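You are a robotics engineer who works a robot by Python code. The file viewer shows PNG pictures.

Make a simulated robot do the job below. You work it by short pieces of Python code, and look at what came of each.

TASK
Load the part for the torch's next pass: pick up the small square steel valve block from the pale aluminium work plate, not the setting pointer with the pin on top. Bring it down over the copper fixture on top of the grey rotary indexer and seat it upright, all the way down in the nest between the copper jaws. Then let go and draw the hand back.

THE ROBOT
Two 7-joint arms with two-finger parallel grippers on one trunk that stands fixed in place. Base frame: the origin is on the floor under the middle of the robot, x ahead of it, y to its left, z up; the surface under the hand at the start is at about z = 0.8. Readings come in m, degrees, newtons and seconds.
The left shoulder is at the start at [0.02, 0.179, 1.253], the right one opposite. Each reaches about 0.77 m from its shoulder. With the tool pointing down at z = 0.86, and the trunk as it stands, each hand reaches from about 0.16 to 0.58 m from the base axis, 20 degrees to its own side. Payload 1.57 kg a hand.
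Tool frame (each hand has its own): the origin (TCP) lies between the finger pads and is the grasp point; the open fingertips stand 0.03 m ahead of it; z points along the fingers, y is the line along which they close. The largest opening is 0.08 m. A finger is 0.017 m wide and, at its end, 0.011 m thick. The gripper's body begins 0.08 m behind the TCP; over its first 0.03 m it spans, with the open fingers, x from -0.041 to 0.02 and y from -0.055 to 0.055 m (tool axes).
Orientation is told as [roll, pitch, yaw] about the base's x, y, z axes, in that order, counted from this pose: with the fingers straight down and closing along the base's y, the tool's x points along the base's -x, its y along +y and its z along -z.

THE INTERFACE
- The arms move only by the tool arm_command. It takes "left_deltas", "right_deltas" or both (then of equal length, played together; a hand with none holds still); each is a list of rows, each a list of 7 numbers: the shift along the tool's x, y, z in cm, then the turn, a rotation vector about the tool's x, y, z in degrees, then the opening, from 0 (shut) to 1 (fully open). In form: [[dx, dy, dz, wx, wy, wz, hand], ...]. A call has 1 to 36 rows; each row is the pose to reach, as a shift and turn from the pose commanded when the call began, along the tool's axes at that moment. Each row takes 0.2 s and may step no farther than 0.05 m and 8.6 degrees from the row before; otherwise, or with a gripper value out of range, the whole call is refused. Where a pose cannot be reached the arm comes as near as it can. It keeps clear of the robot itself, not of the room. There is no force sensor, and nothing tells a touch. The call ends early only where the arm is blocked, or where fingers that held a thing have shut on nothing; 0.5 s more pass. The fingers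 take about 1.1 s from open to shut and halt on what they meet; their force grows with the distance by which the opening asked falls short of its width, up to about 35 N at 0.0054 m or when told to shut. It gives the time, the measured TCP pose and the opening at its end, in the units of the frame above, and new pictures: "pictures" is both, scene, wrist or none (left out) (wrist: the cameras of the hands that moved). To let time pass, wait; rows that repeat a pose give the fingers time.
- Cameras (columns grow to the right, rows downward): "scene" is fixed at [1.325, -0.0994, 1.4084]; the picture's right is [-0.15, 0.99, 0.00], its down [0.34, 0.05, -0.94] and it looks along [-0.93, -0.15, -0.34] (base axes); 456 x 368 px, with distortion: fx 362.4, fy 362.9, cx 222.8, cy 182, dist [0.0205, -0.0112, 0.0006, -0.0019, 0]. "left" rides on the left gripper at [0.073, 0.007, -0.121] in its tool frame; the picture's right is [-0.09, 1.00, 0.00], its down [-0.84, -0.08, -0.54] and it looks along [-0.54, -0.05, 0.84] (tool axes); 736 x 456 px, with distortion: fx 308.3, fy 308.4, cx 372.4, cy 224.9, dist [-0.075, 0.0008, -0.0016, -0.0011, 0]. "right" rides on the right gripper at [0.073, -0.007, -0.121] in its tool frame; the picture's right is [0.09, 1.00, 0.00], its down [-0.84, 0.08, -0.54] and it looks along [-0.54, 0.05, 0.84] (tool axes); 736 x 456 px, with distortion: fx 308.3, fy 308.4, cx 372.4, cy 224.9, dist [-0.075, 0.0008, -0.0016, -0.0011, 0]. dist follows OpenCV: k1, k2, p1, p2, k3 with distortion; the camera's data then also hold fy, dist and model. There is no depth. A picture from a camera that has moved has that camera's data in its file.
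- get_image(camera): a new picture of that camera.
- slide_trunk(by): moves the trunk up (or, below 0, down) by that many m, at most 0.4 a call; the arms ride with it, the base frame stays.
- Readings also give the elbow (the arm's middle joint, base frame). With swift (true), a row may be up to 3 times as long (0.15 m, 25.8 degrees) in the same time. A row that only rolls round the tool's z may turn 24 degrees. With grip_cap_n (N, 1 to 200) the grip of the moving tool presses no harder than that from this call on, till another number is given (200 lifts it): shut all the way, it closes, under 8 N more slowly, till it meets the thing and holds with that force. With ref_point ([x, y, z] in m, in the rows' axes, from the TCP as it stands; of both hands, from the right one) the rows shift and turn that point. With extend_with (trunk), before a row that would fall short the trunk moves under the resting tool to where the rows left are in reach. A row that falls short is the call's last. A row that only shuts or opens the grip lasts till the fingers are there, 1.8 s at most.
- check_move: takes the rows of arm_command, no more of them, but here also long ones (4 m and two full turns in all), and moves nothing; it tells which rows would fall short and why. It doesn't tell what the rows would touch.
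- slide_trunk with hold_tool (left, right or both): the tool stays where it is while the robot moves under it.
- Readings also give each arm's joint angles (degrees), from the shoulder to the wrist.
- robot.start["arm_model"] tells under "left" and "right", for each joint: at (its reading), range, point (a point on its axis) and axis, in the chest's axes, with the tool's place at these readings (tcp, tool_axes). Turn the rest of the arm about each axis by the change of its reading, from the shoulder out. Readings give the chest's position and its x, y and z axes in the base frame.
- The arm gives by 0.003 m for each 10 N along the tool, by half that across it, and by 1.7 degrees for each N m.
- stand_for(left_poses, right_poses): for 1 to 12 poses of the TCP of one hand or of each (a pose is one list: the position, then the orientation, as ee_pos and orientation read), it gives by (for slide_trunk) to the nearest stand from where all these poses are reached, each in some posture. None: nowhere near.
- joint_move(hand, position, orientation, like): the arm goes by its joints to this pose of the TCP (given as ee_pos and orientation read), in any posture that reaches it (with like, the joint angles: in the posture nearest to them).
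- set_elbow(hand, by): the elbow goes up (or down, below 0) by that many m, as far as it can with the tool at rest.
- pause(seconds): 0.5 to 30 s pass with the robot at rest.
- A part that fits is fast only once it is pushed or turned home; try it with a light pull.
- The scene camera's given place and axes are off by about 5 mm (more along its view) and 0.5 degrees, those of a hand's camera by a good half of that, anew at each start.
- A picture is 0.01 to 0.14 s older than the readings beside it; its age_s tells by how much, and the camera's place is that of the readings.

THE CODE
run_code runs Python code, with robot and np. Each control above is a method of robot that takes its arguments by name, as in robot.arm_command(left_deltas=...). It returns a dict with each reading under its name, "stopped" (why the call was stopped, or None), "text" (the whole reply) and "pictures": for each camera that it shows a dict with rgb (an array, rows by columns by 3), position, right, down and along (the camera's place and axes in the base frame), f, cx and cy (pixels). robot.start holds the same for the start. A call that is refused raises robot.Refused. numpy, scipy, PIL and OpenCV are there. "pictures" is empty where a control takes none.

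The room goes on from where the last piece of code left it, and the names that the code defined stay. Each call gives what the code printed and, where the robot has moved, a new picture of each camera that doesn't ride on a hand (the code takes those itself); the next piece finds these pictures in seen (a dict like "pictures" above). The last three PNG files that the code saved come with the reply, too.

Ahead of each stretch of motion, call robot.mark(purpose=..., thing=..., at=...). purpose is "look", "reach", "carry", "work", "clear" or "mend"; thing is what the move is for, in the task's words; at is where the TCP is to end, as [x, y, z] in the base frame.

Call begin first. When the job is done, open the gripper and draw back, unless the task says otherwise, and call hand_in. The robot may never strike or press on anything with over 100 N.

Request:
begin()

```text
The code runs in /workdir/runs/start0.
time_s: 0.0
left_ee_pos: [0.3999, 0.0392, 1.4057]
left_orientation: [-0.1, -0.2, 0.0]
left_width: 0.0802
left_joint angles: [144.0, 2.4, -120.0, 41.8, 144.4, -115.2, 37.2]
left_elbow: [0.202, 0.1666, 1.4841]
right_ee_pos: [0.3461, -0.3053, 1.3293]
right_orientation: [-0.1, -0.1, 0.0]
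right_width: 0.0801
right_joint angles: [149.7, 53.9, -118.1, 84.4, -58.7, 115.2, -150.9]
right_elbow: [0.129, -0.402, 1.412]
trunk travel left (down, up): [-0.306, 0.264]
chest position: [0.0008, -0.0007, 1.2522]
chest axes: [[1.0, 0.0002, 0.0], [-0.0002, 1.0, 0.0], [0.0, 0.0, 1.0]]
at 0 s; pictures: scene
```

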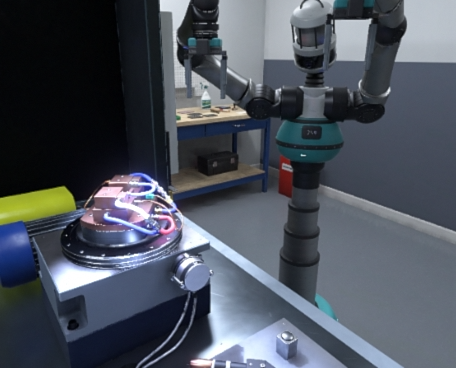

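```python
from PIL import Image
import cv2
print(robot.start.keys())
pics={}
for c in ['scene','left','right']:
    r=robot.get_image(camera=c)
    p=r['pictures'][c]; pics[c]=p
    print(c,{k:v for k,v in p.items() if k!='rgb'})
    im=Image.fromarray(p['rgb'])
    s=3 if c=='scene' else 2
    im.resize((im.width*s,im.height*s),Image.LANCZOS).save(c+'.png')
print(robot.start['arm_model'])
```

```text
dict_keys(['stopped', 'text', 'time_s', 'left_ee_pos', 'left_orientation', 'left_width', 'left_joint angles', 'left_elbow', 'right_ee_pos', 'right_orientation', 'right_width', 'right_joint angles', 'right_elbow', 'trunk travel left (down, up)', 'chest position', 'chest axes', 'pictures', 'arm_model'])
scene {'position': array([ 1.325 , -0.0994,  1.4084]), 'right': array([-0.1546,  0.988 ,  0.    ]), 'down': array([ 0.3358,  0.0526, -0.9405]), 'along': array([-0.9292, -0.1454, -0.3399]), 'f': 362.4, 'cx': 222.8, 'cy': 182.0, 'fy': 362.9, 'dist': array([ 0.0205, -0.0112,  0.0006, -0.0019,  0.    ]), 'model': 'radial', 'age_s': 0.049}
left {'position': array([0.3267, 0.0455, 1.5274]), 'right': array([ 0.0902,  0.996 , -0.0017]), 'down': array([ 0.8355, -0.0748,  0.5444]), 'along': array([ 0.5421, -0.0505, -0.8388]), 'f': 308.3, 'cx': 372.4, 'cy': 224.9, 'fy': 308.4, 'dist': array([-0.075 ,  0.0008, -0.0016, -0.0011,  0.    ]), 'model': 'radial', 'age_s': 0.028}
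right {'position': array([ 0.2735, -0.3116,  1.4514]), 'right': array([-9.170e-02,  9.958e-01, -1.000e-04]), 'down': array([0.837 , 0.0772, 0.5417]), 'along': array([ 0.5394,  0.0495, -0.8405]), 'f': 308.3, 'cx': 372.4, 'cy': 224.9, 'fy': 308.4, 'dist': array([-0.075 ,  0.0008, -0.0016, -0.0011,  0.    ]), 'model': 'radial', 'age_s': 0.024}
{'left': {'at': [144.04, 2.4, -119.99, 41.76, 144.44, -115.17, 37.18], 'range': [[-66.0, 170.0], [-23.0, 147.0], [-147.0, 147.0], [2.0, 144.0], [-164.0, 164.0], [-115.0, 115.0], [-172.0, 172.0]], 'point': [[0.02, 0.1132, 0.0], [0.02, 0.1792, 0.0], [0.0713, 0.1829, 0.0706], [0.2029, 0.1669, 0.228], [0.267, 0.1391, 0.2856], [0.3989, 0.0395, 0.3637], [0.399, 0.0394, 0.3087]], 'axis': [[0.0, -1.0, 0.0], [-0.8094, 0.0, 0.5872], [-0.5867, -0.0419, -0.8087], [0.6888, 0.4994, -0.5256], [-0.7213, 0.545, -0.4274], [-0.6028, -0.7979, -0.0003], [-0.0021, 0.0012, 1.0]], 'slides': [False, False, False, False, False, False, False], 'tcp': [0.3993, 0.0392, 0.1537], 'tool_axes': [[-1.0, -0.002, -0.0021], [-0.002, 1.0, -0.0012], [0.0021, -0.0012, -1.0]]}, 'right': {'at': [149.71, 53.87, -118.09, 84.43, -58.66, 115.16, -150.91], 'range': [[-66.0, 170.0], [-23.0, 147.0], [-147.0, 147.0], [2.0, 144.0], [-164.0, 164.0], [-115.0, 115.0], [-172.0, 172.0]], 'point': [[0.02, -0.1132, 0.0], [0.02, -0.1792, 0.0], [0.046, -0.2498, 0.0445], [0.1283, -0.3997, 0.159], [0.2026, -0.3861, 0.2089], [0.3473, -0.3058, 0.2866], [0.3472, -0.3057, 0.2316]], 'axis': [[0.0, -1.0, 0.0], [0.8635, 0.0, -0.5044], [0.2974, -0.8077, 0.5091], [-0.5699, 0.2776, 0.7734], [0.7912, 0.4393, 0.4254], [-0.4858, 0.8741, 0.0008], [-0.0002, 0.0008, -1.0]], 'slides': [False, False, False, False, False, False, False], 'tcp': [0.3472, -0.3056, 0.0766], 'tool_axes': [[-1.0, 0.0004, 0.0002], [0.0004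, 1.0, 0.0008], [-0.0002, 0.0008, -1.0]]}}
at 0 s; pictures: scene.png, left.png, right.png
```

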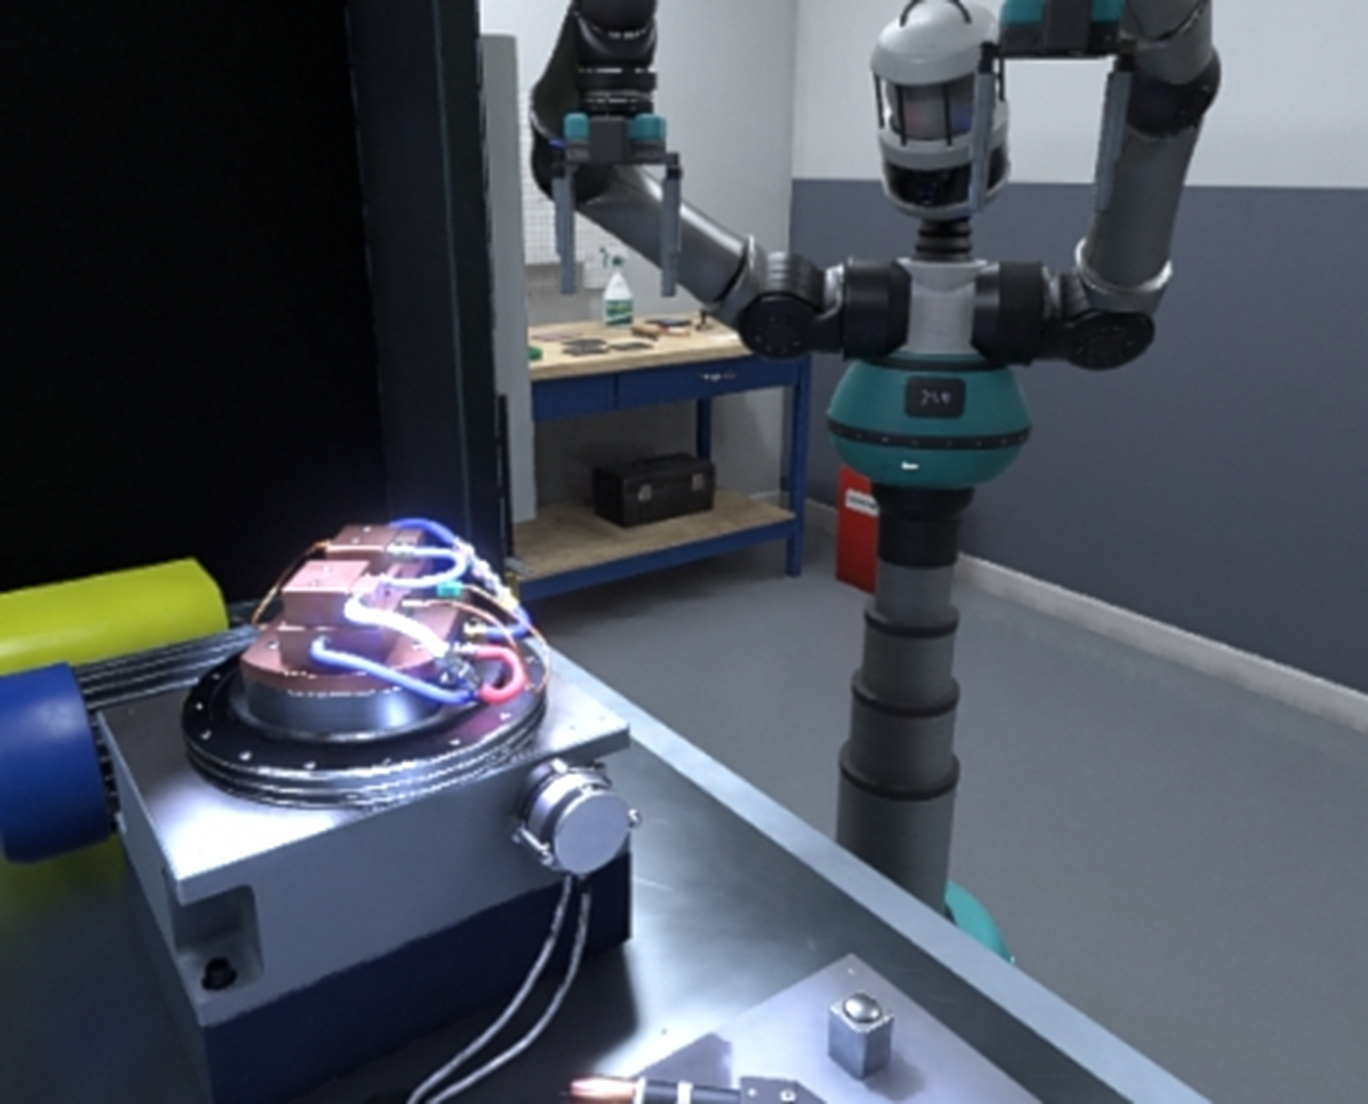

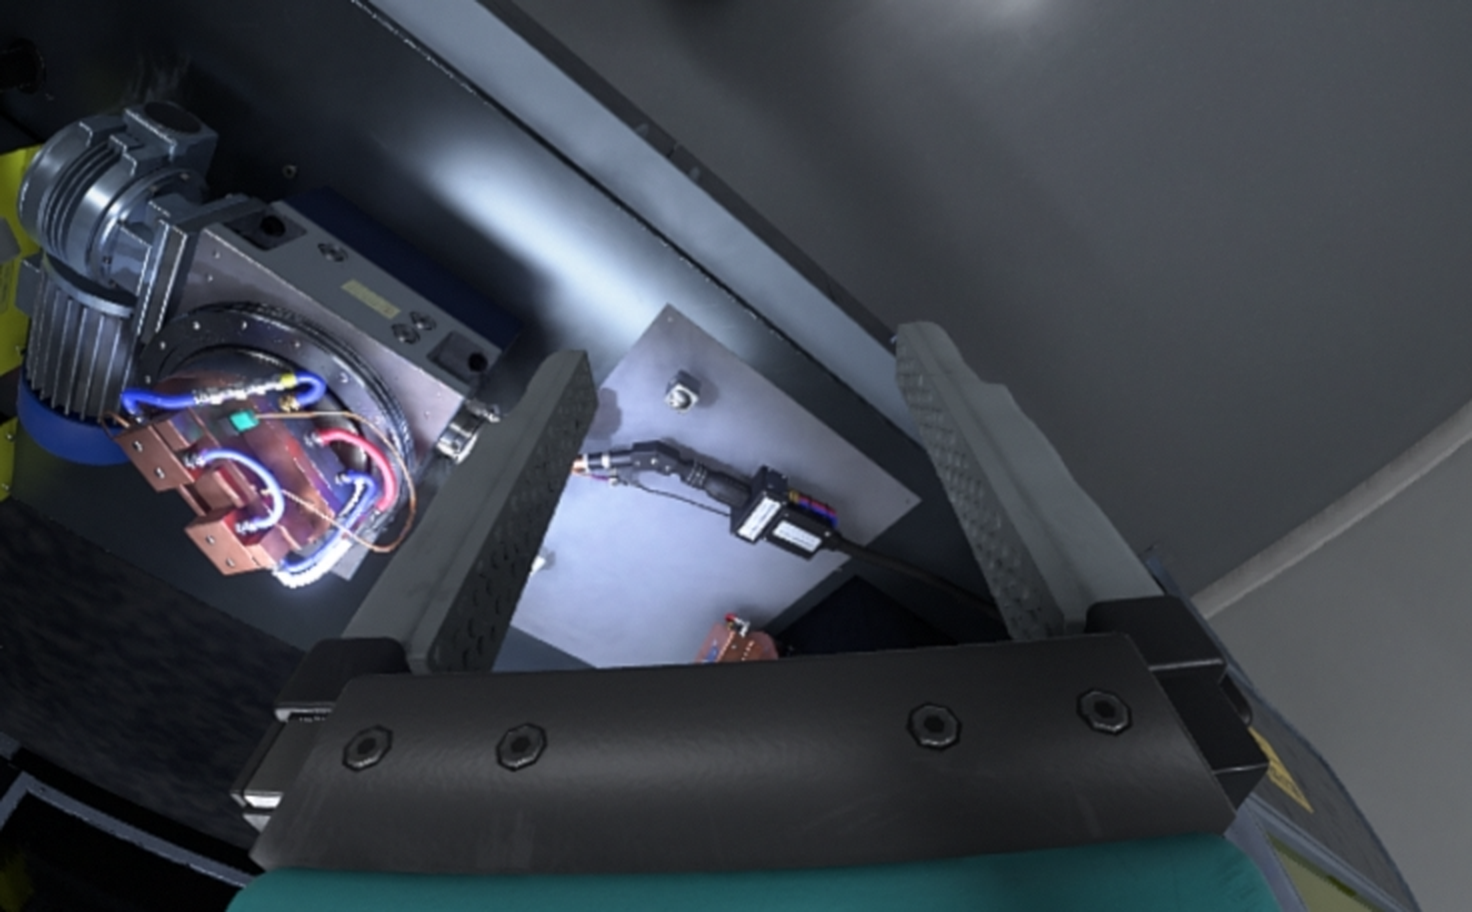

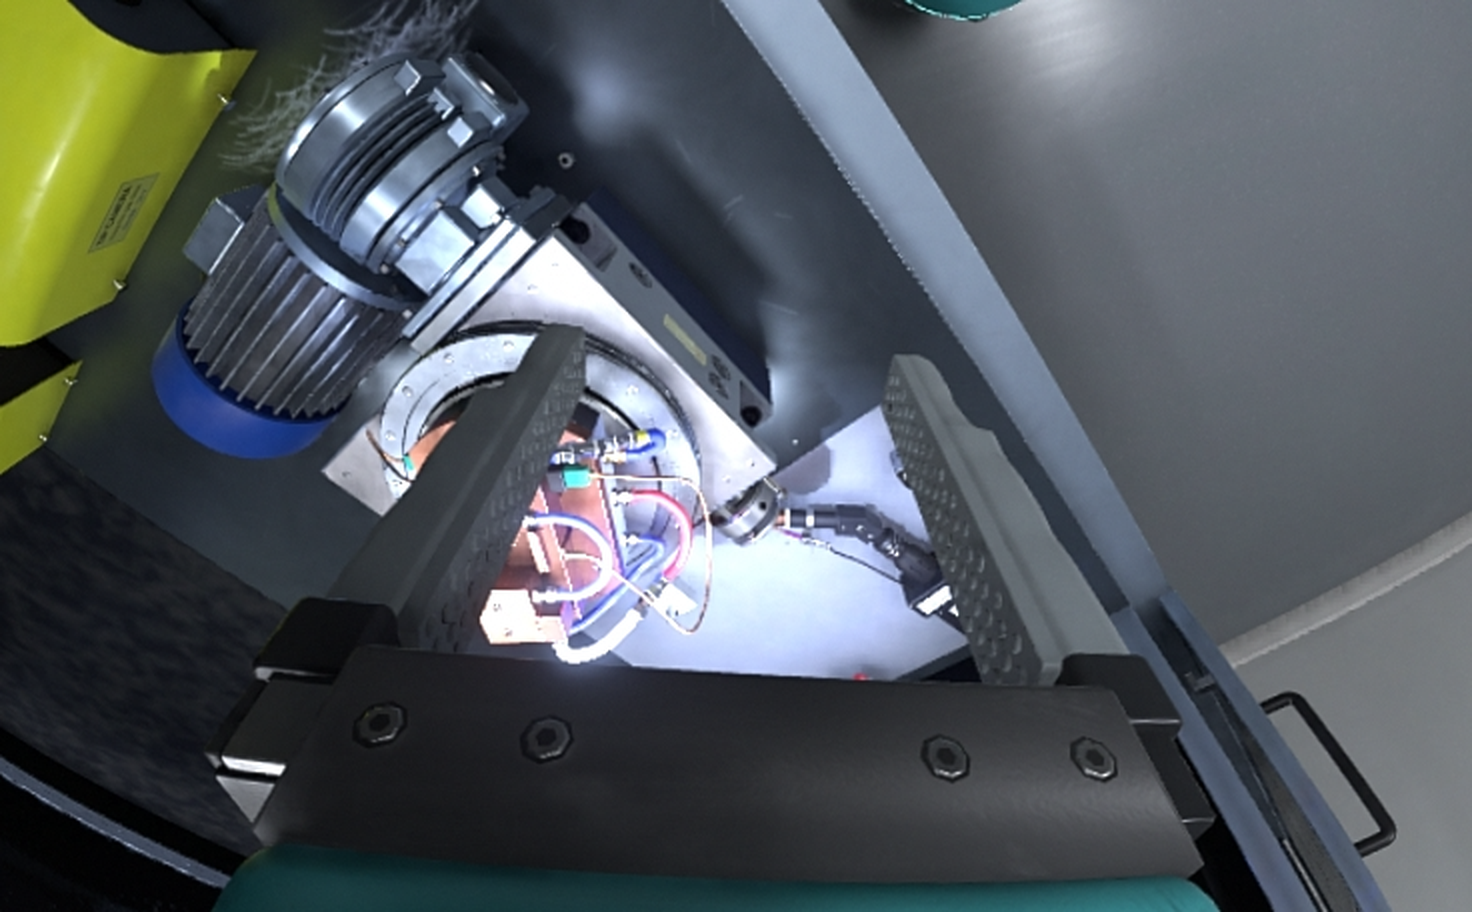

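```python
from scipy.spatial.transform import Rotation as Rot
def K(p): return np.array([[p['f'],0,p['cx']],[0,p.get('fy',p['f']),p['cy']],[0,0,1.]])
def CR(p):
    M=np.array([p['right'],p['down'],p['along']],float).T
    u,_,v=np.linalg.svd(M); return u@v
def ray(p,uv):
    n=cv2.undistortPointsIter(np.array([[uv]],float),K(p),np.array(p['dist'],float),None,None,(3,100,1e-10))[0,0]
    d=CR(p)@np.array([n[0],n[1],1.]); return np.array(p['position'],float),d/np.linalg.norm(d)
def proj(p,X):
    X=np.atleast_2d(np.array(X,float)); c=(X-p['position'])@CR(p)
    return cv2.projectPoints(c,np.zeros(3),np.zeros(3),K(p),np.array(p['dist'],float))[0][:,0]
def onz(p,uv,z):
    o,d=ray(p,uv); return o+d*(z-o[2])/d[2]
def tri(obs):
    A=np.zeros((3,3));b=np.zeros(3)
    for p,uv in obs:
        o,d=ray(p,uv); M=np.eye(3)-np.outer(d,d); A+=M;b+=M@o
    X=np.linalg.solve(A,b); return X,[np.round(proj(p,X)[0]-uv,1) for p,uv in obs]
from PIL import ImageDraw
def crop(p,box,s,name,gamma=1.0,pts=None,lines=None,step=10):
    a=(255*(p['rgb']/255.)**gamma).astype(np.uint8)
    im=Image.fromarray(a).crop(box); im=im.resize((im.width*s,im.height*s),Image.BICUBIC)
    d=ImageDraw.Draw(im)
    f=lambda u,v:((u-box[0]+.5)*s,(v-box[1]+.5)*s)
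    for u in range(-(-box[0]//step)*step,box[2],step):
        x=f(u,0)[0]; d.line([x,0,x,6],fill='yellow'); d.text((x+2,6),str(u),fill='yellow')
    for v in range(-(-box[1]//step)*step,box[3],step):
        y=f(0,v)[1]; d.line([0,y,6,y],fill='yellow'); d.text((8,y-5),str(v),fill='yellow')
    if pts is not None:
        for u,v in pts:
            x,y=f(u,v); d.ellipse([x-2,y-2,x+2,y+2],outline='lime')
    if lines is not None:
        for L in lines: d.line([f(*q) for q in L],fill='lime')
    im.save(name)
crop(pics['scene'],(250,310,320,368),14,'a.png')
crop(pics['left'],(250,160,380,310),7,'b.png')
crop(pics['left'],(40,170,210,310),7,'c.png')
```

```text
at 0 s; pictures: a.png, b.png, c.png
```

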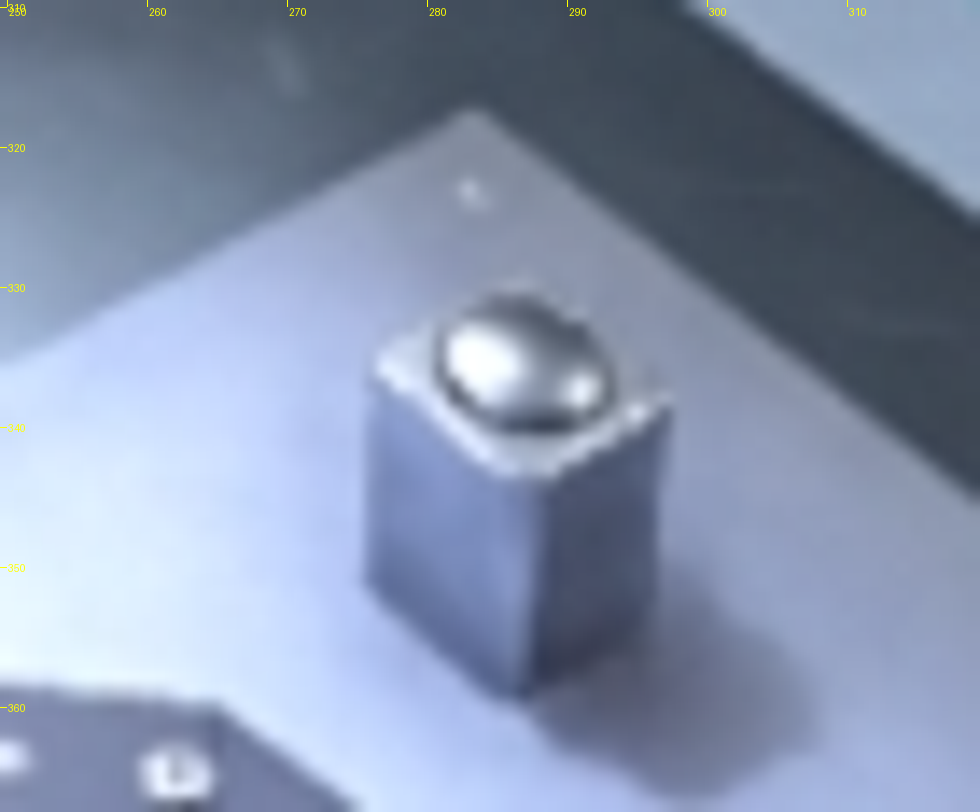

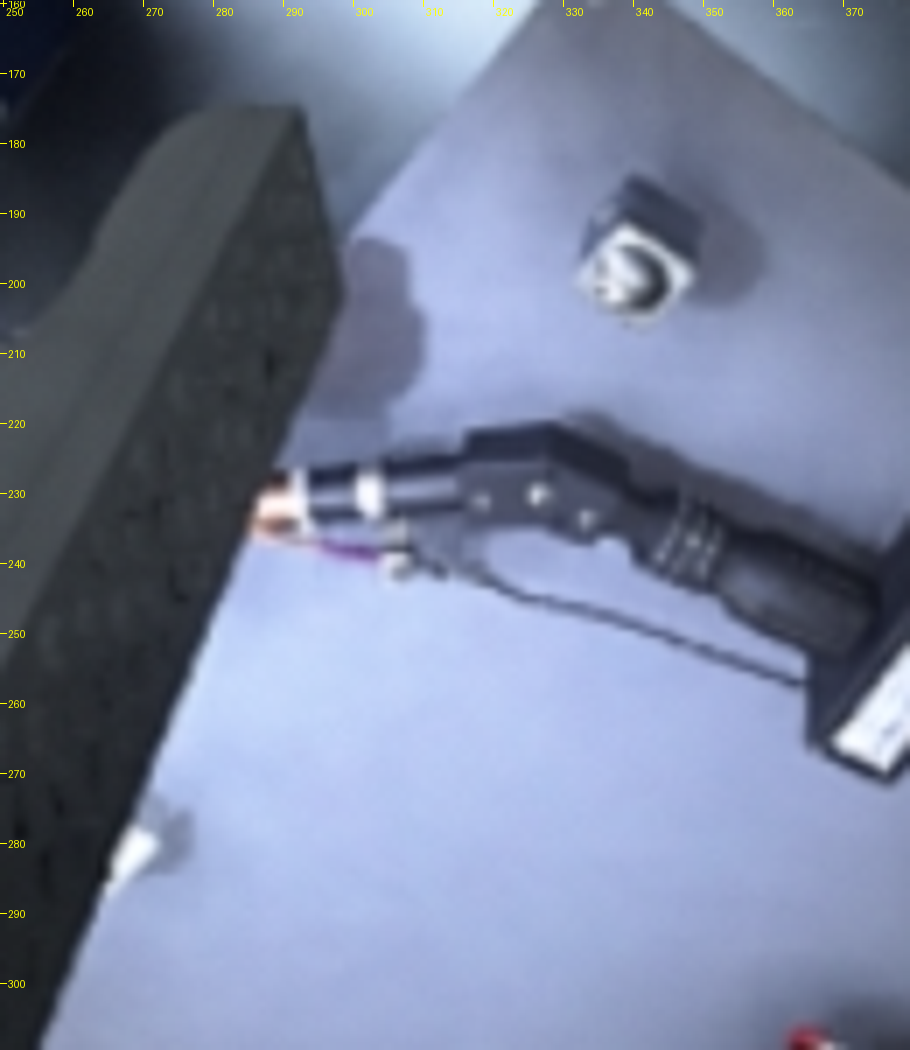

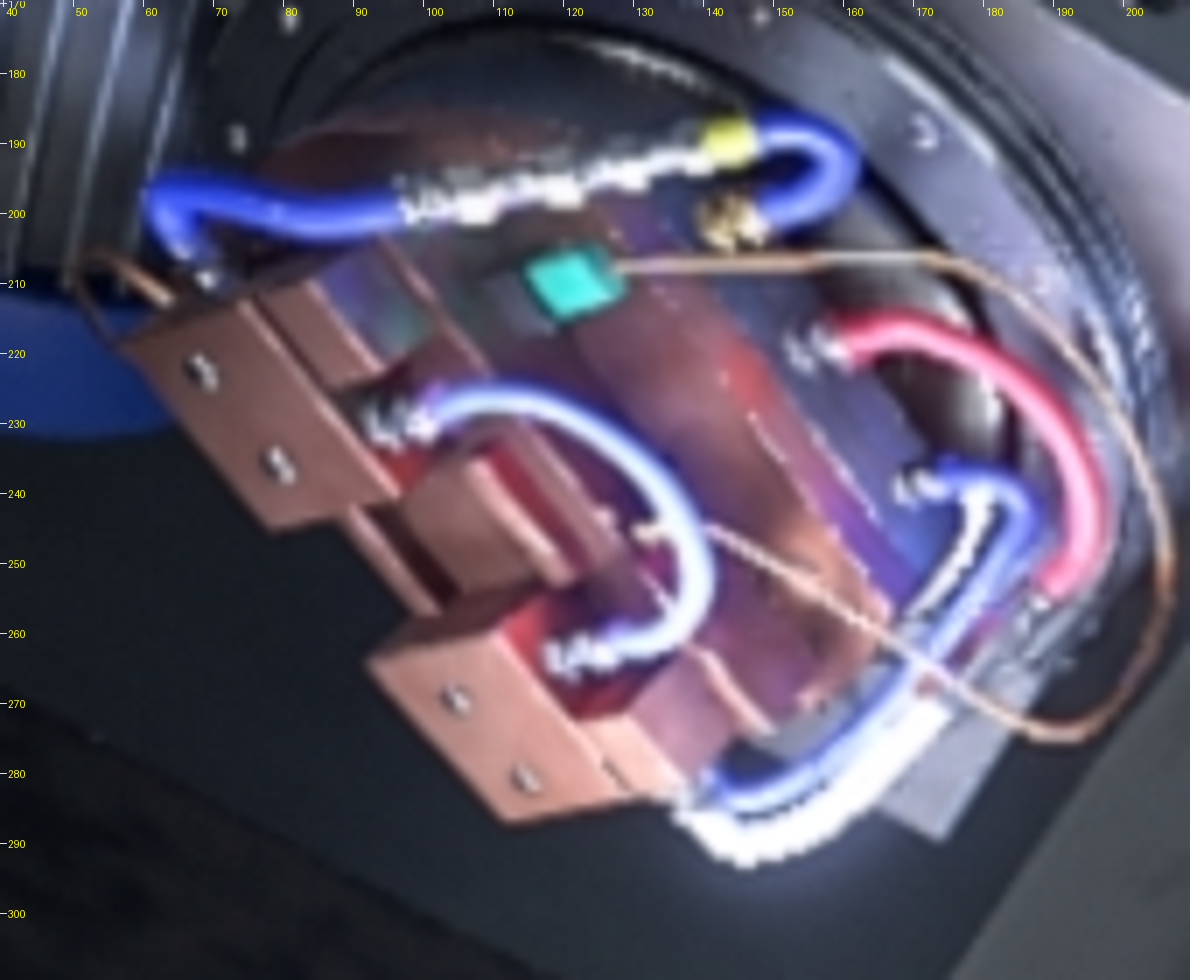

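```python
S,L,R=pics['scene'],pics['left'],pics['right']
print('plate corner',tri([(S,(283,317)),(L,(334,151.5))]))
print('block top',tri([(S,(286.8,336.5)),(L,(340,199))]))
crop(S,(55,160,195,270),9,'a.png',1.2)
crop(R,(220,190,370,340),7,'b.png',2.0)
```

```text
plate corner (array([ 0.57900247, -0.06959097,  0.79068446]), [array([-1.8, -0.5]), array([1.8, 0. ])])
block top (array([ 0.69005181, -0.06542514,  0.83353285]), [array([-2.8, -0.8]), array([2.3, 0. ])])
at 0 s; pictures: a.png, b.png
```

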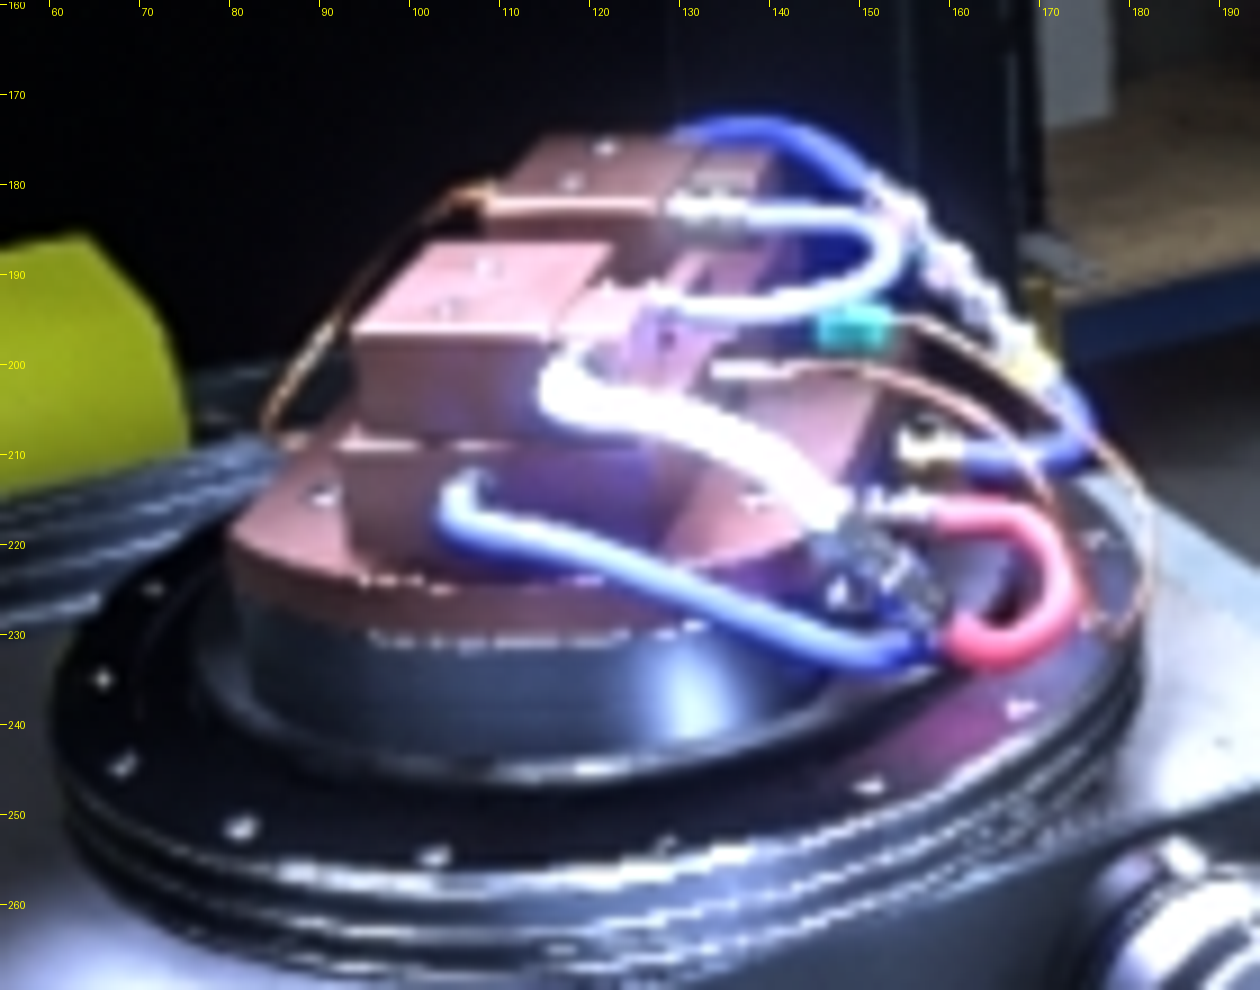

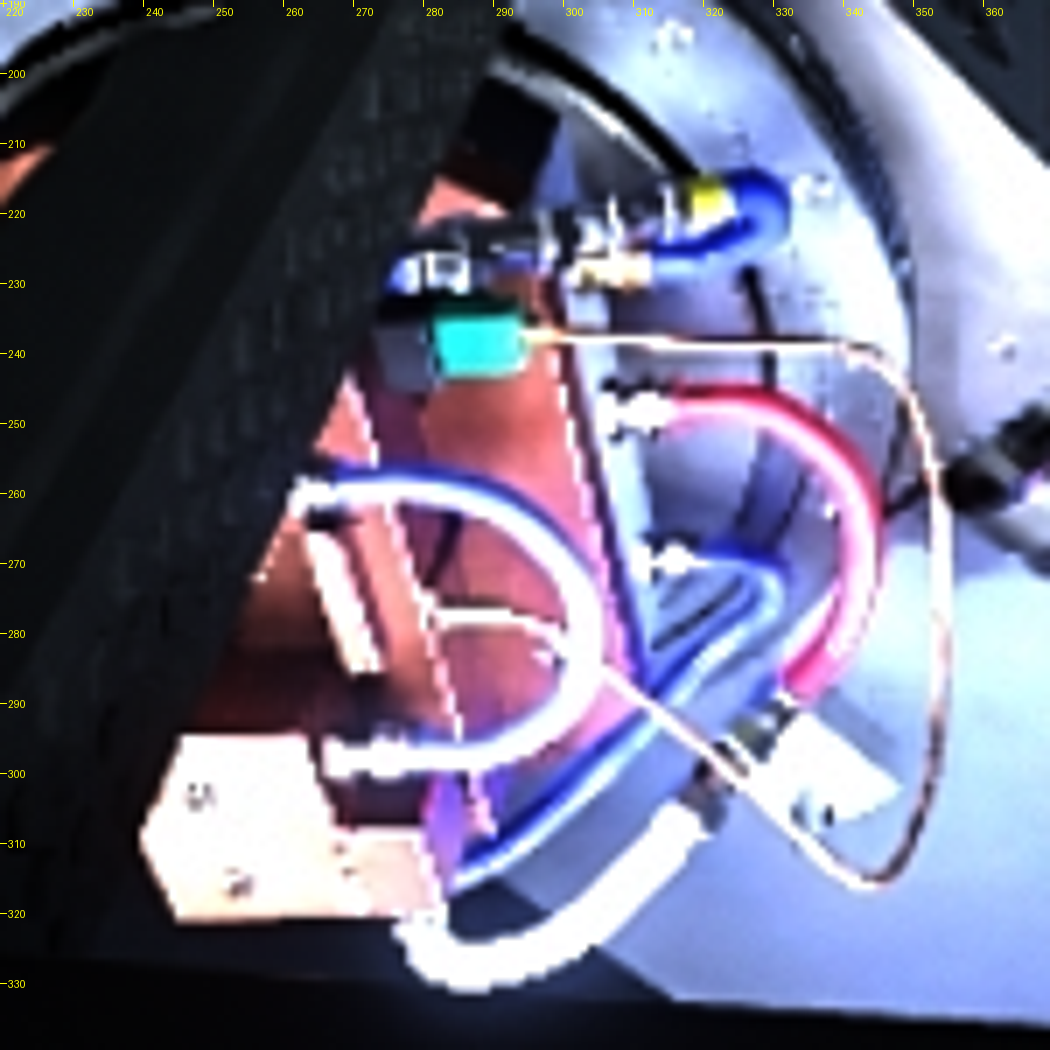

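```python
np.set_printoptions(precision=4,suppress=True,linewidth=150)
ob={
's1':[(S,(121.8,176)),(L,(68.3,222.5))],
's2':[(S,(118,179.8)),(L,(79.3,236))],
's3':[(S,(108.5,189)),(L,(104.7,269.3)),(R,(248,303))],
's4':[(S,(104.3,193.8)),(L,(114.7,280.7)),(R,(253.7,316))],
'B--':[(S,(102,186.5)),(L,(92,264))],
'B-+':[(S,(122.5,186.5)),(L,(111,260)),(R,(263.3,295))],
'B+-':[(S,(93.7,196)),(L,(112,287)),(R,(245,321))],
'A+-':[(S,(108.5,182.3)),(L,(78.5,245.5))],
'A++':[(S,(127.5,182.3)),(L,(96.5,240.5))],
'A--':[(S,(115,174.5)),(L,(57,219))],
'green':[(S,(149.5,195.5)),(L,(121.5,210)),(R,(288,238.5))],
'yellow':[(S,(168.7,200)),(L,(143.7,189.7)),(R,(320.5,218))],
'pointer':[(L,(272,280.5)),(R,(348,302))],
}
for k,v in ob.items(): print(k,*tri(v))
for uv in [(276,335.5),(287.5,343.5),(297.5,338),(286.5,329.5)]: print('S top',onz(S,uv,0.8335))
for uv in [(332,199),(341.5,206.3),(349,199),(339.5,191.5)]: print('L top',onz(L,uv,0.8335))
for uv in [(275.5,351),(286.5,360),(296.3,353)]: print('S bot',onz(S,uv,0.791))
print(onz(L,(340,184.5),0.791))
```

```text
s1 [ 0.5336 -0.4771  1.1263] [array([-1.9, -2.3]), array([ 4.5, -2. ])]
s2 [ 0.5617 -0.474   1.1261] [array([-1.8, -2.2]), array([ 4.1, -1.9])]
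s3 [ 0.6337 -0.4643  1.131 ] [array([-2.6, -2.6]), array([ 3.2, -1.4]), array([ 1.3, -1. ])]
s4 [ 0.6619 -0.4599  1.1312] [array([-2.5, -2.6]), array([ 3.3, -1.2]), array([ 1. , -1.2])]
B-- [ 0.6202 -0.4843  1.1297] [array([-1.8, -2.1]), array([ 3.4, -1.8])]
B-+ [ 0.6148 -0.4398  1.1303] [array([-2.2, -2.2]), array([ 3. , -1.1]), array([ 1. , -0.9])]
B+- [ 0.6767 -0.4757  1.131 ] [array([-2.5, -2.6]), array([ 3.1, -1.5]), array([ 0.9, -0.8])]
A+- [ 0.5806 -0.4889  1.126 ] [array([-1.9, -2.4]), array([ 4.1, -2. ])]
A++ [ 0.5736 -0.4457  1.1256] [array([-1.9, -2.2]), array([ 4.2, -1.9])]
A-- [ 0.5256 -0.4976  1.1258] [array([-1.6, -2. ]), array([ 4. , -1.8])]
green [ 0.543  -0.4089  1.083 ] [array([-2.8, -2.3]), array([ 4.1, -1. ]), array([ 1.6, -1. ])]
yellow [ 0.5183 -0.3666  1.0619] [array([-1.7, -1.6]), array([ 3.6, -1. ]), array([-0.1, -0.1])]
pointer [ 0.9486 -0.3217  0.8296] [array([ 0.3, -1.5]), array([-0.5,  1.5])]
S top [ 0.6922 -0.0825  0.8335]
S top [ 0.7111 -0.0584  0.8335]
S top [ 0.6923 -0.0371  0.8335]
S top [ 0.6707 -0.06    0.8335]
L top [ 0.6876 -0.0917  0.8335]
L top [ 0.711  -0.0706  0.8335]
L top [ 0.6916 -0.0485  0.8335]
L top [ 0.6683 -0.0695  0.8335]
S bot [ 0.6916 -0.0815  0.791 ]
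S bot [ 0.7126 -0.058   0.791 ]
S bot [ 0.6902 -0.0367  0.791 ]
[ 0.669  -0.0722  0.791 ]
at 0 s; pictures: none, as the robot has not moved
```

```python
crop(S,(150,220,230,310),10,'a.png',0.8)
crop(L,(180,140,280,250),9,'b.png',0.7)
crop(R,(330,180,420,290),9,'c.png',0.9)
def toolR(yaw,th,top=True):
    y,t=np.radians([yaw,th]); h=np.array([np.cos(y),np.sin(y),0]); up=np.array([0,0,1.])
    z=np.sin(t)*h-np.cos(t)*up; x=np.cos(t)*h+np.sin(t)*up
    if not top: x=-x
    return np.array([x,np.cross(z,x),z]).T
R0=np.diag([-1.,1,-1])
def ori(M): return Rot.from_matrix(M@R0.T).as_euler('xyz',degrees=True)
def mat(o): return Rot.from_euler('xyz',o,degrees=True).as_matrix()@R0
for th in [40,45,50,55,60,65]:
    for nm,c,yaw in [('pick',[0.69,-0.068,0.825],44),('place',[0.597,-0.468,1.135],7.7)]:
        M=toolR(yaw,th); p=np.array(c)-0.018*M[:,2]
        r=robot.stand_for(right_poses=[list(p)+list(ori(M))])
        print(th,nm,ori(M),p-0.21*M[:,2],r['text'])
```

```text
40 pick [   0.   40. -136.] [ 0.5846 -0.1698  0.9997] by: None
40 place [   0.    40.  -172.3] [ 0.4518 -0.4876  1.3097] by: 0.0
45 pick [   0.   45. -136.] [ 0.574  -0.18    0.9862] by: None
45 place [   0.    45.  -172.3] [ 0.4372 -0.4896  1.2962] by: 0.0
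50 pick [   0.   50. -136.] [ 0.5644 -0.1893  0.9716] by: None
50 place [   0.    50.  -172.3] [ 0.4239 -0.4914  1.2816] by: 0.0
55 pick [   0.   55. -136.] [ 0.5557 -0.1977  0.9558] by: None
55 place [   0.    55.  -172.3] [ 0.4119 -0.493   1.2658] by: 0.0
60 pick [   0.   60. -136.] [ 0.548  -0.2052  0.939 ] by: -0.3
60 place [   0.    60.  -172.3] [ 0.4013 -0.4945  1.249 ] by: 0.0
65 pick [   0.   65. -136.] [ 0.5414 -0.2115  0.9214] by: -0.3
65 place [   0.    65.  -172.3] [ 0.3922 -0.4957  1.2314] by: 0.0
at 0 s; pictures: scene, a.png, b.png, c.png
```

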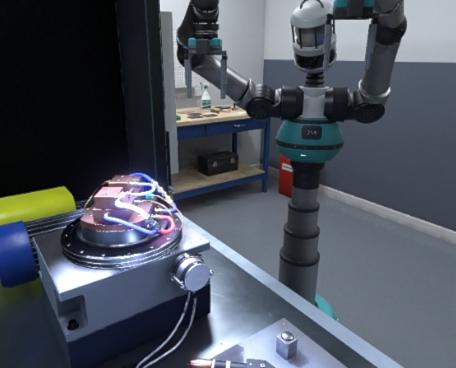

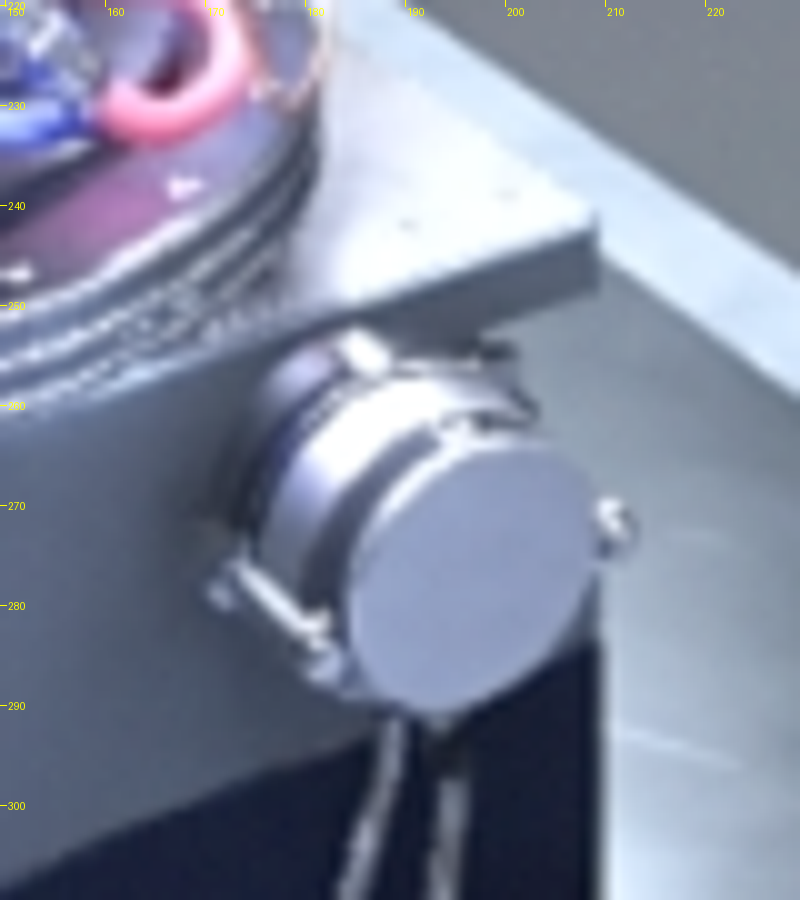

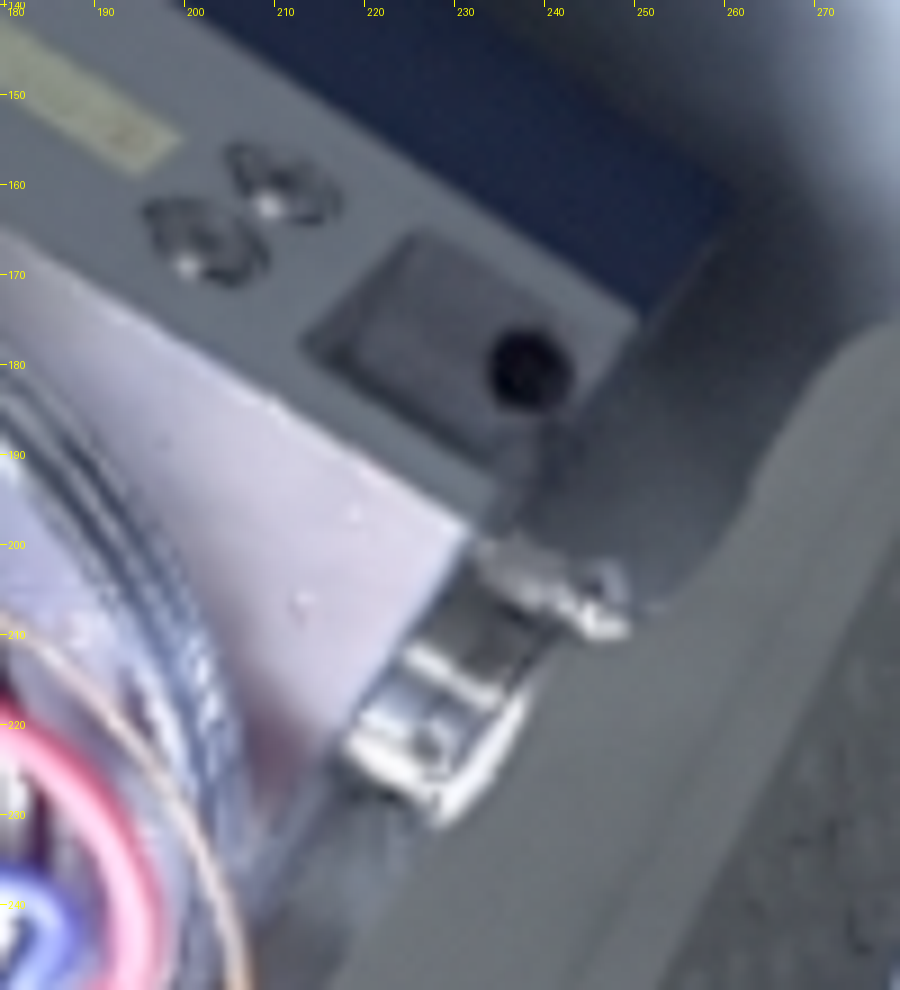

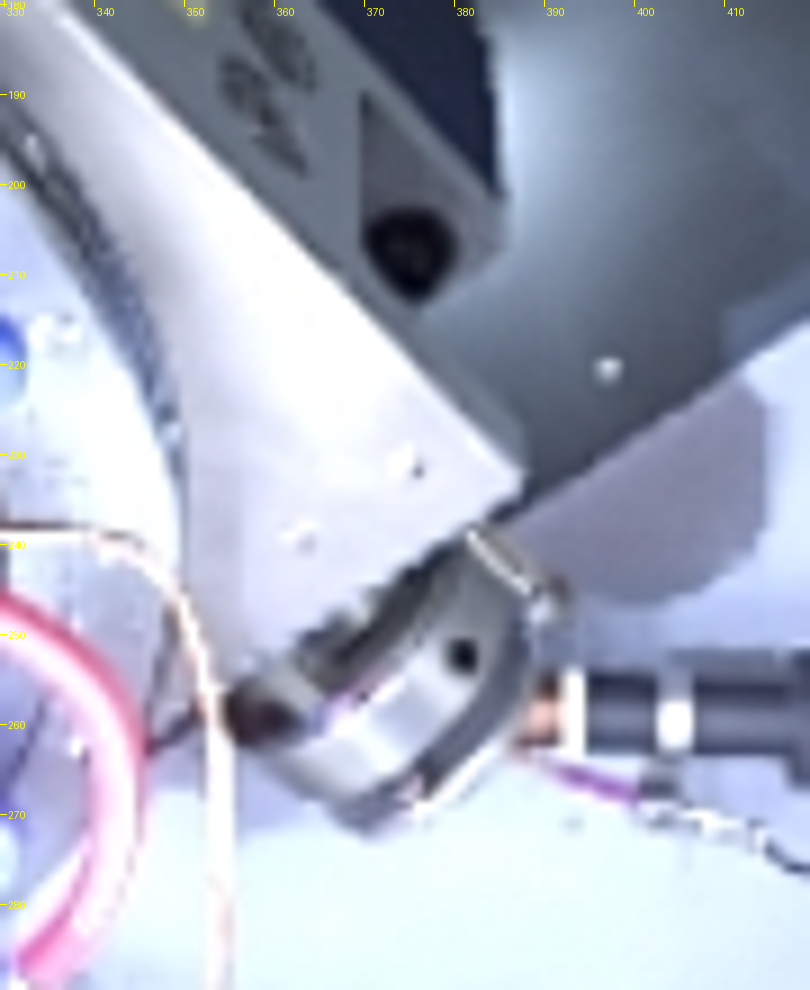

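```python
print('corner',*tri([(S,(209.3,241.5)),(L,(232,198.5)),(R,(387.8,232.3))]))
print('enc',*tri([(S,(210.7,271)),(L,(247,209)),(R,(390,247))]))
print('enc top',*tri([(S,(195,262.5)),(L,(228,227.5)),(R,(375.5,268))]))
zc=tri([(S,(209.3,241.5)),(L,(232,198.5)),(R,(387.8,232.3))])[0][2]
print('corner2',onz(S,(59,294),zc),onz(L,(174,290),zc))
print('corner3',onz(R,(277,117),zc),onz(L,(103,115),zc))
print('corner4',onz(R,(161,235),zc),onz(S,(33,238),zc))
for uv in [(180,0),(300,97),(440,205)]: print('edge in',onz(L,uv,0.79))
for uv in [(238,0),(350,100),(440,180)]: print('edge out',onz(L,uv,0.79))
for uv in [(362,0),(450,130),(540,285)]: print('R edge in',onz(R,uv,0.79))
for uv in [(212,246),(300,310),(380,366)]: print('S edge in',onz(S,uv,0.79))
for uv in [(287,232),(316,221),(330,220),(370,236),(385,235)]: print('torch',onz(L,uv,0.81))
am=robot.start['arm_model']['right']
def fk(q,am=am):
    Rm=np.eye(3);t=np.zeros(3);P=[]
    for i in range(7):
        p=np.array(am['point'][i]);a=np.array(am['axis'][i]);a=a/np.linalg.norm(a)
        P.append(Rm@p+t)
        Ri=Rot.from_rotvec(a*np.radians(q[i]-am['at'][i])).as_matrix()
        t=Rm@(p-Ri@p)+t;Rm=Rm@Ri
    return Rm@np.array(am['tcp'])+t,Rm@np.array(am['tool_axes']).T,np.array(P)
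print(fk([0,0,0,2,0,0,0]))
for th in [50,53,55,58,60,65,70]:
  for d in [0.01,0.018,0.024]:
    for top in [True,False]:
        M=toolR(44,th,top); p=np.array([0.69,-0.068,0.827])-d*M[:,2]
        r=robot.stand_for(right_poses=[list(p)+list(ori(M))])
        print(th,d,top,p-0.21*M[:,2],r['text'])
```

```text
corner [ 0.5844 -0.2538  0.9898] [array([-2.7, -1.2]), array([ 3. , -1.3]), array([0.7, 0.7])]
enc [ 0.6382 -0.2441  0.9511] [array([-4.3, -3.4]), array([6.7, 1.2]), array([-0.8, -2.5])]
enc top [ 0.6605 -0.2746  0.9886] [array([-4.8, -5.3]), array([9.5, 1.8]), array([-2.4, -4. ])]
corner2 [ 0.8203 -0.4808  0.9898] [ 0.825  -0.502   0.9898]
corner3 [ 0.3947 -0.4414  0.9898] [ 0.3973 -0.448   0.9898]
corner4 [ 0.6296 -0.68    0.9898] [ 0.635  -0.6622  0.9898]
edge in [ 0.2241 -0.3405  0.79  ]
edge in [ 0.4434 -0.1316  0.79  ]
edge in [0.755 0.192 0.79 ]
edge out [ 0.2422 -0.2195  0.79  ]
edge out [ 0.461 -0.019  0.79 ]
edge out [0.6797 0.19   0.79  ]
R edge in [ 0.2245 -0.3345  0.79  ]
R edge in [ 0.4411 -0.1285  0.79  ]
R edge in [0.8669 0.2512 0.79  ]
S edge in [ 0.2664 -0.3018  0.79  ]
S edge in [ 0.5467 -0.0226  0.79  ]
S edge in [0.6967 0.1347 0.79  ]
torch [ 0.7928 -0.2408  0.81  ]
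torch [ 0.7637 -0.1515  0.81  ]
torch [ 0.764  -0.1124  0.81  ]
torch [ 0.8271 -0.0079  0.81  ]
torch [0.8275 0.0348 0.81  ]
(array([ 0.0369, -0.1794, -0.7708]), array([[-0.9994, -0.0001,  0.035 ],
       [-0.0001,  1.    , -0.0001],
       [-0.035 , -0.0001, -0.9994]]), array([[ 0.02  , -0.1132,  0.    ],
       [ 0.02  , -0.1792,  0.    ],
       [ 0.02  , -0.1792, -0.0874],
       [ 0.0483, -0.1792, -0.2913],
       [ 0.023 , -0.1793, -0.3782],
       [ 0.0295, -0.1792, -0.5609],
       [ 0.0315, -0.1793, -0.6158]]))
50 0.01 True [ 0.5688 -0.1851  0.9684] by: None
50 0.01 False [ 0.5688 -0.1851  0.9684] by: None
50 0.018 True [ 0.5644 -0.1893  0.9736] by: None
50 0.018 False [ 0.5644 -0.1893  0.9736] by: None
50 0.024 True [ 0.5611 -0.1925  0.9774] by: None
50 0.024 False [ 0.5611 -0.1925  0.9774] by: None
53 0.01 True [ 0.5636 -0.1901  0.9594] by: None
53 0.01 False [ 0.5636 -0.1901  0.9594] by: None
53 0.018 True [ 0.559  -0.1945  0.9642] by: None
53 0.018 False [ 0.559  -0.1945  0.9642] by: None
53 0.024 True [ 0.5556 -0.1978  0.9678] by: None
53 0.024 False [ 0.5556 -0.1978  0.9678] by: None
55 0.01 True [ 0.5604 -0.1932  0.9532] by: None
55 0.01 False [ 0.5604 -0.1932  0.9532] by: None
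55 0.018 True [ 0.5557 -0.1977  0.9578] by: None
55 0.018 False [ 0.5557 -0.1977  0.9578] by: None
55 0.024 True [ 0.5521 -0.2012  0.9612] by: -0.3
55 0.024 False [ 0.5521 -0.2012  0.9612] by: -0.3
58 0.01 True [ 0.5558 -0.1976  0.9436] by: None
58 0.01 False [ 0.5558 -0.1976  0.9436] by: None
58 0.018 True [ 0.5509 -0.2023  0.9478] by: -0.3
58 0.018 False [ 0.5509 -0.2023  0.9478] by: -0.3
58 0.024 True [ 0.5473 -0.2059  0.951 ] by: -0.3
58 0.024 False [ 0.5473 -0.2059  0.951 ] by: -0.3
60 0.01 True [ 0.5529 -0.2004  0.937 ] by: -0.3
60 0.01 False [ 0.5529 -0.2004  0.937 ] by: -0.3
60 0.018 True [ 0.548  -0.2052  0.941 ] by: -0.3
60 0.018 False [ 0.548  -0.2052  0.941 ] by: -0.3
60 0.024 True [ 0.5442 -0.2088  0.944 ] by: -0.3
60 0.024 False [ 0.5442 -0.2088  0.944 ] by: -0.3
65 0.01 True [ 0.5466 -0.2065  0.92  ] by: -0.3
65 0.01 False [ 0.5466 -0.2065  0.92  ] by: -0.3
65 0.018 True [ 0.5414 -0.2115  0.9234] by: -0.3
65 0.018 False [ 0.5414 -0.2115  0.9234] by: -0.3
65 0.024 True [ 0.5374 -0.2153  0.9259] by: -0.3
65 0.024 False [ 0.5374 -0.2153  0.9259] by: -0.3
70 0.01 True [ 0.5413 -0.2116  0.9022] by: -0.3
70 0.01 False [ 0.5413 -0.2116  0.9022] by: -0.3
70 0.018 True [ 0.5359 -0.2168  0.905 ] by: -0.3
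70 0.018 False [ 0.5359 -0.2168  0.905 ] by: -0.3
70 0.024 True [ 0.5318 -0.2207  0.907 ] by: -0.3
70 0.024 False [ 0.5318 -0.2207  0.907 ] by: -0.3
at 0 s; pictures: scene
```

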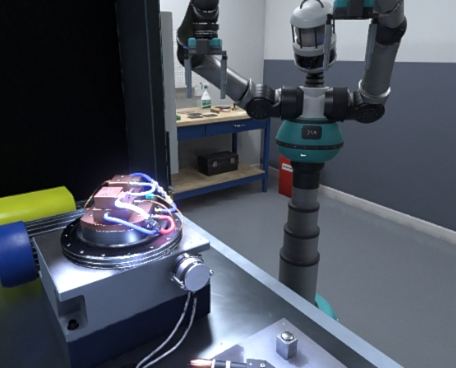

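```python
from scipy.spatial.transform import Slerp
st=robot.start
def pose(r): return np.array(r['right_ee_pos']),mat(r['right_orientation'])
p0,M0=pose(st)
camT=M0.T@(R['position']-p0); camR=M0.T@CR(R)
print(camT,camR.T)
def camat(p,M):
    c=dict(R); Q=M@camR; c.update(position=p+M@camT,right=Q[:,0],down=Q[:,1],along=Q[:,2]); return c
def rows_from(p0,M0,path):
    return [list(100*M0.T@(p-p0))+list(Rot.from_matrix(M0.T@M).as_rotvec(degrees=True))+[float(g)] for p,M,g in path]
def ease(n,a=0.25):
    t=(np.arange(n)+.5)/n; v=np.minimum(1,np.minimum(t,1-t)/a); return np.cumsum(v)/v.sum()
Mg=toolR(44,58)
pg=np.array([0.69,-0.068,0.827])-0.02*Mg[:,2]
p1=pg-0.04*Mg[:,2]+np.array([0,0.0,0.3+0.07])
print(pg,p1,p1-0.21*Mg[:,2])
sl=Slerp([0,1],Rot.from_matrix([M0,Mg]))
nest=np.array([0.597,-0.468,1.11])
for s in np.linspace(0,1,11):
    p=p0+(p1-p0)*s; M=sl(s).as_matrix(); c=camat(p,M)
    print(round(s,1),p,'wrist',p-0.21*M[:,2],'cam',c['position'],proj(c,nest)[0],proj(c,[0.69,-0.068,0.827])[0])
path=[(p0+(p1-p0)*s,sl(s).as_matrix(),1-0.3*s) for s in ease(24)]
print(robot.check_move(right_deltas=rows_from(p0,M0,path))['text'])
print('lip',*tri([(L,(108,235.5)),(R,(265,265.5))]),*tri([(L,(119.8,252.7)),(R,(272,285.5))]))
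print('B-+',*tri([(L,(111,260)),(R,(263.3,295))]))
crop(L,(70,220,140,280),15,'a.png',0.8)
crop(S,(165,0,260,110),9,'b.png',0.6)
```

```text
[ 0.0724 -0.0065 -0.1222] [[ 0.0917  0.9958 -0.0017]
 [-0.838   0.0762 -0.5404]
 [-0.538   0.051   0.8414]]
[ 0.6778 -0.0798  0.8376] [ 0.6534 -0.1033  1.2288] [ 0.5253 -0.2271  1.3401]
0.0 [ 0.3461 -0.3053  1.3293] wrist [ 0.3457 -0.3049  1.5393] cam [ 0.2735 -0.3116  1.4514] [248.1642 274.2374] [454.6332 236.6032]
0.1 [ 0.3768 -0.2851  1.3192] wrist [ 0.3838 -0.3103  1.5276] cam [ 0.3088 -0.291   1.444 ] [246.0442 302.1634] [453.721  217.3583]
0.2 [ 0.4076 -0.2649  1.3092] wrist [ 0.4162 -0.3161  1.5127] cam [ 0.3442 -0.2718  1.4363] [246.5182 334.5798] [445.6661 200.1037]
0.3 [ 0.4383 -0.2447  1.2991] wrist [ 0.4428 -0.321   1.4947] cam [ 0.3793 -0.2537  1.4282] [251.3454 372.3123] [431.4666 187.2652]
0.4 [ 0.469  -0.2245  1.2891] wrist [ 0.464  -0.3234  1.4743] cam [ 0.414  -0.2367  1.4196] [262.8736 415.7991] [412.9199 180.8452]
0.5 [ 0.4997 -0.2043  1.279 ] wrist [ 0.4801 -0.3218  1.452 ] cam [ 0.4479 -0.2207  1.4104] [284.0458 464.8432] [392.4304 182.1742]
0.6 [ 0.5305 -0.1841  1.269 ] wrist [ 0.4923 -0.3151  1.4286] cam [ 0.4809 -0.2053  1.4006] [318.3614 518.1481] [372.7459 191.7645]
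0.7 [ 0.5612 -0.1639  1.2589] wrist [ 0.5015 -0.3026  1.4049] cam [ 0.5129 -0.1902  1.3901] [369.5655 572.2213] [356.6851 209.2771]
0.8 [ 0.5919 -0.1437  1.2489] wrist [ 0.5092 -0.2838  1.3817] cam [ 0.5437 -0.1752  1.3789] [440.0511 618.3759] [346.9069 233.5792]
0.9 [ 0.6227 -0.1235  1.2388] wrist [ 0.5166 -0.2585  1.3599] cam [ 0.5733 -0.1599  1.3672] [523.3651 633.4675] [345.7493 262.8454]
1.0 [ 0.6534 -0.1033  1.2288] wrist [ 0.5253 -0.2271  1.3401] cam [ 0.6019 -0.144   1.3549] [567.2175 546.9413] [355.1342 294.6558]
every row is in reach
lip [ 0.5743 -0.4394  1.1145] [array([ 0.2, -0.5]), array([-0.2,  0.6])] [ 0.6082 -0.4311  1.1198] [array([ 0.2, -0.6]), array([-0.3,  0.8])]
B-+ [ 0.6119 -0.4397  1.136 ] [array([ 0.2, -0.4]), array([-0.2,  0.5])]
at 0 s; pictures: scene, a.png, b.png
```

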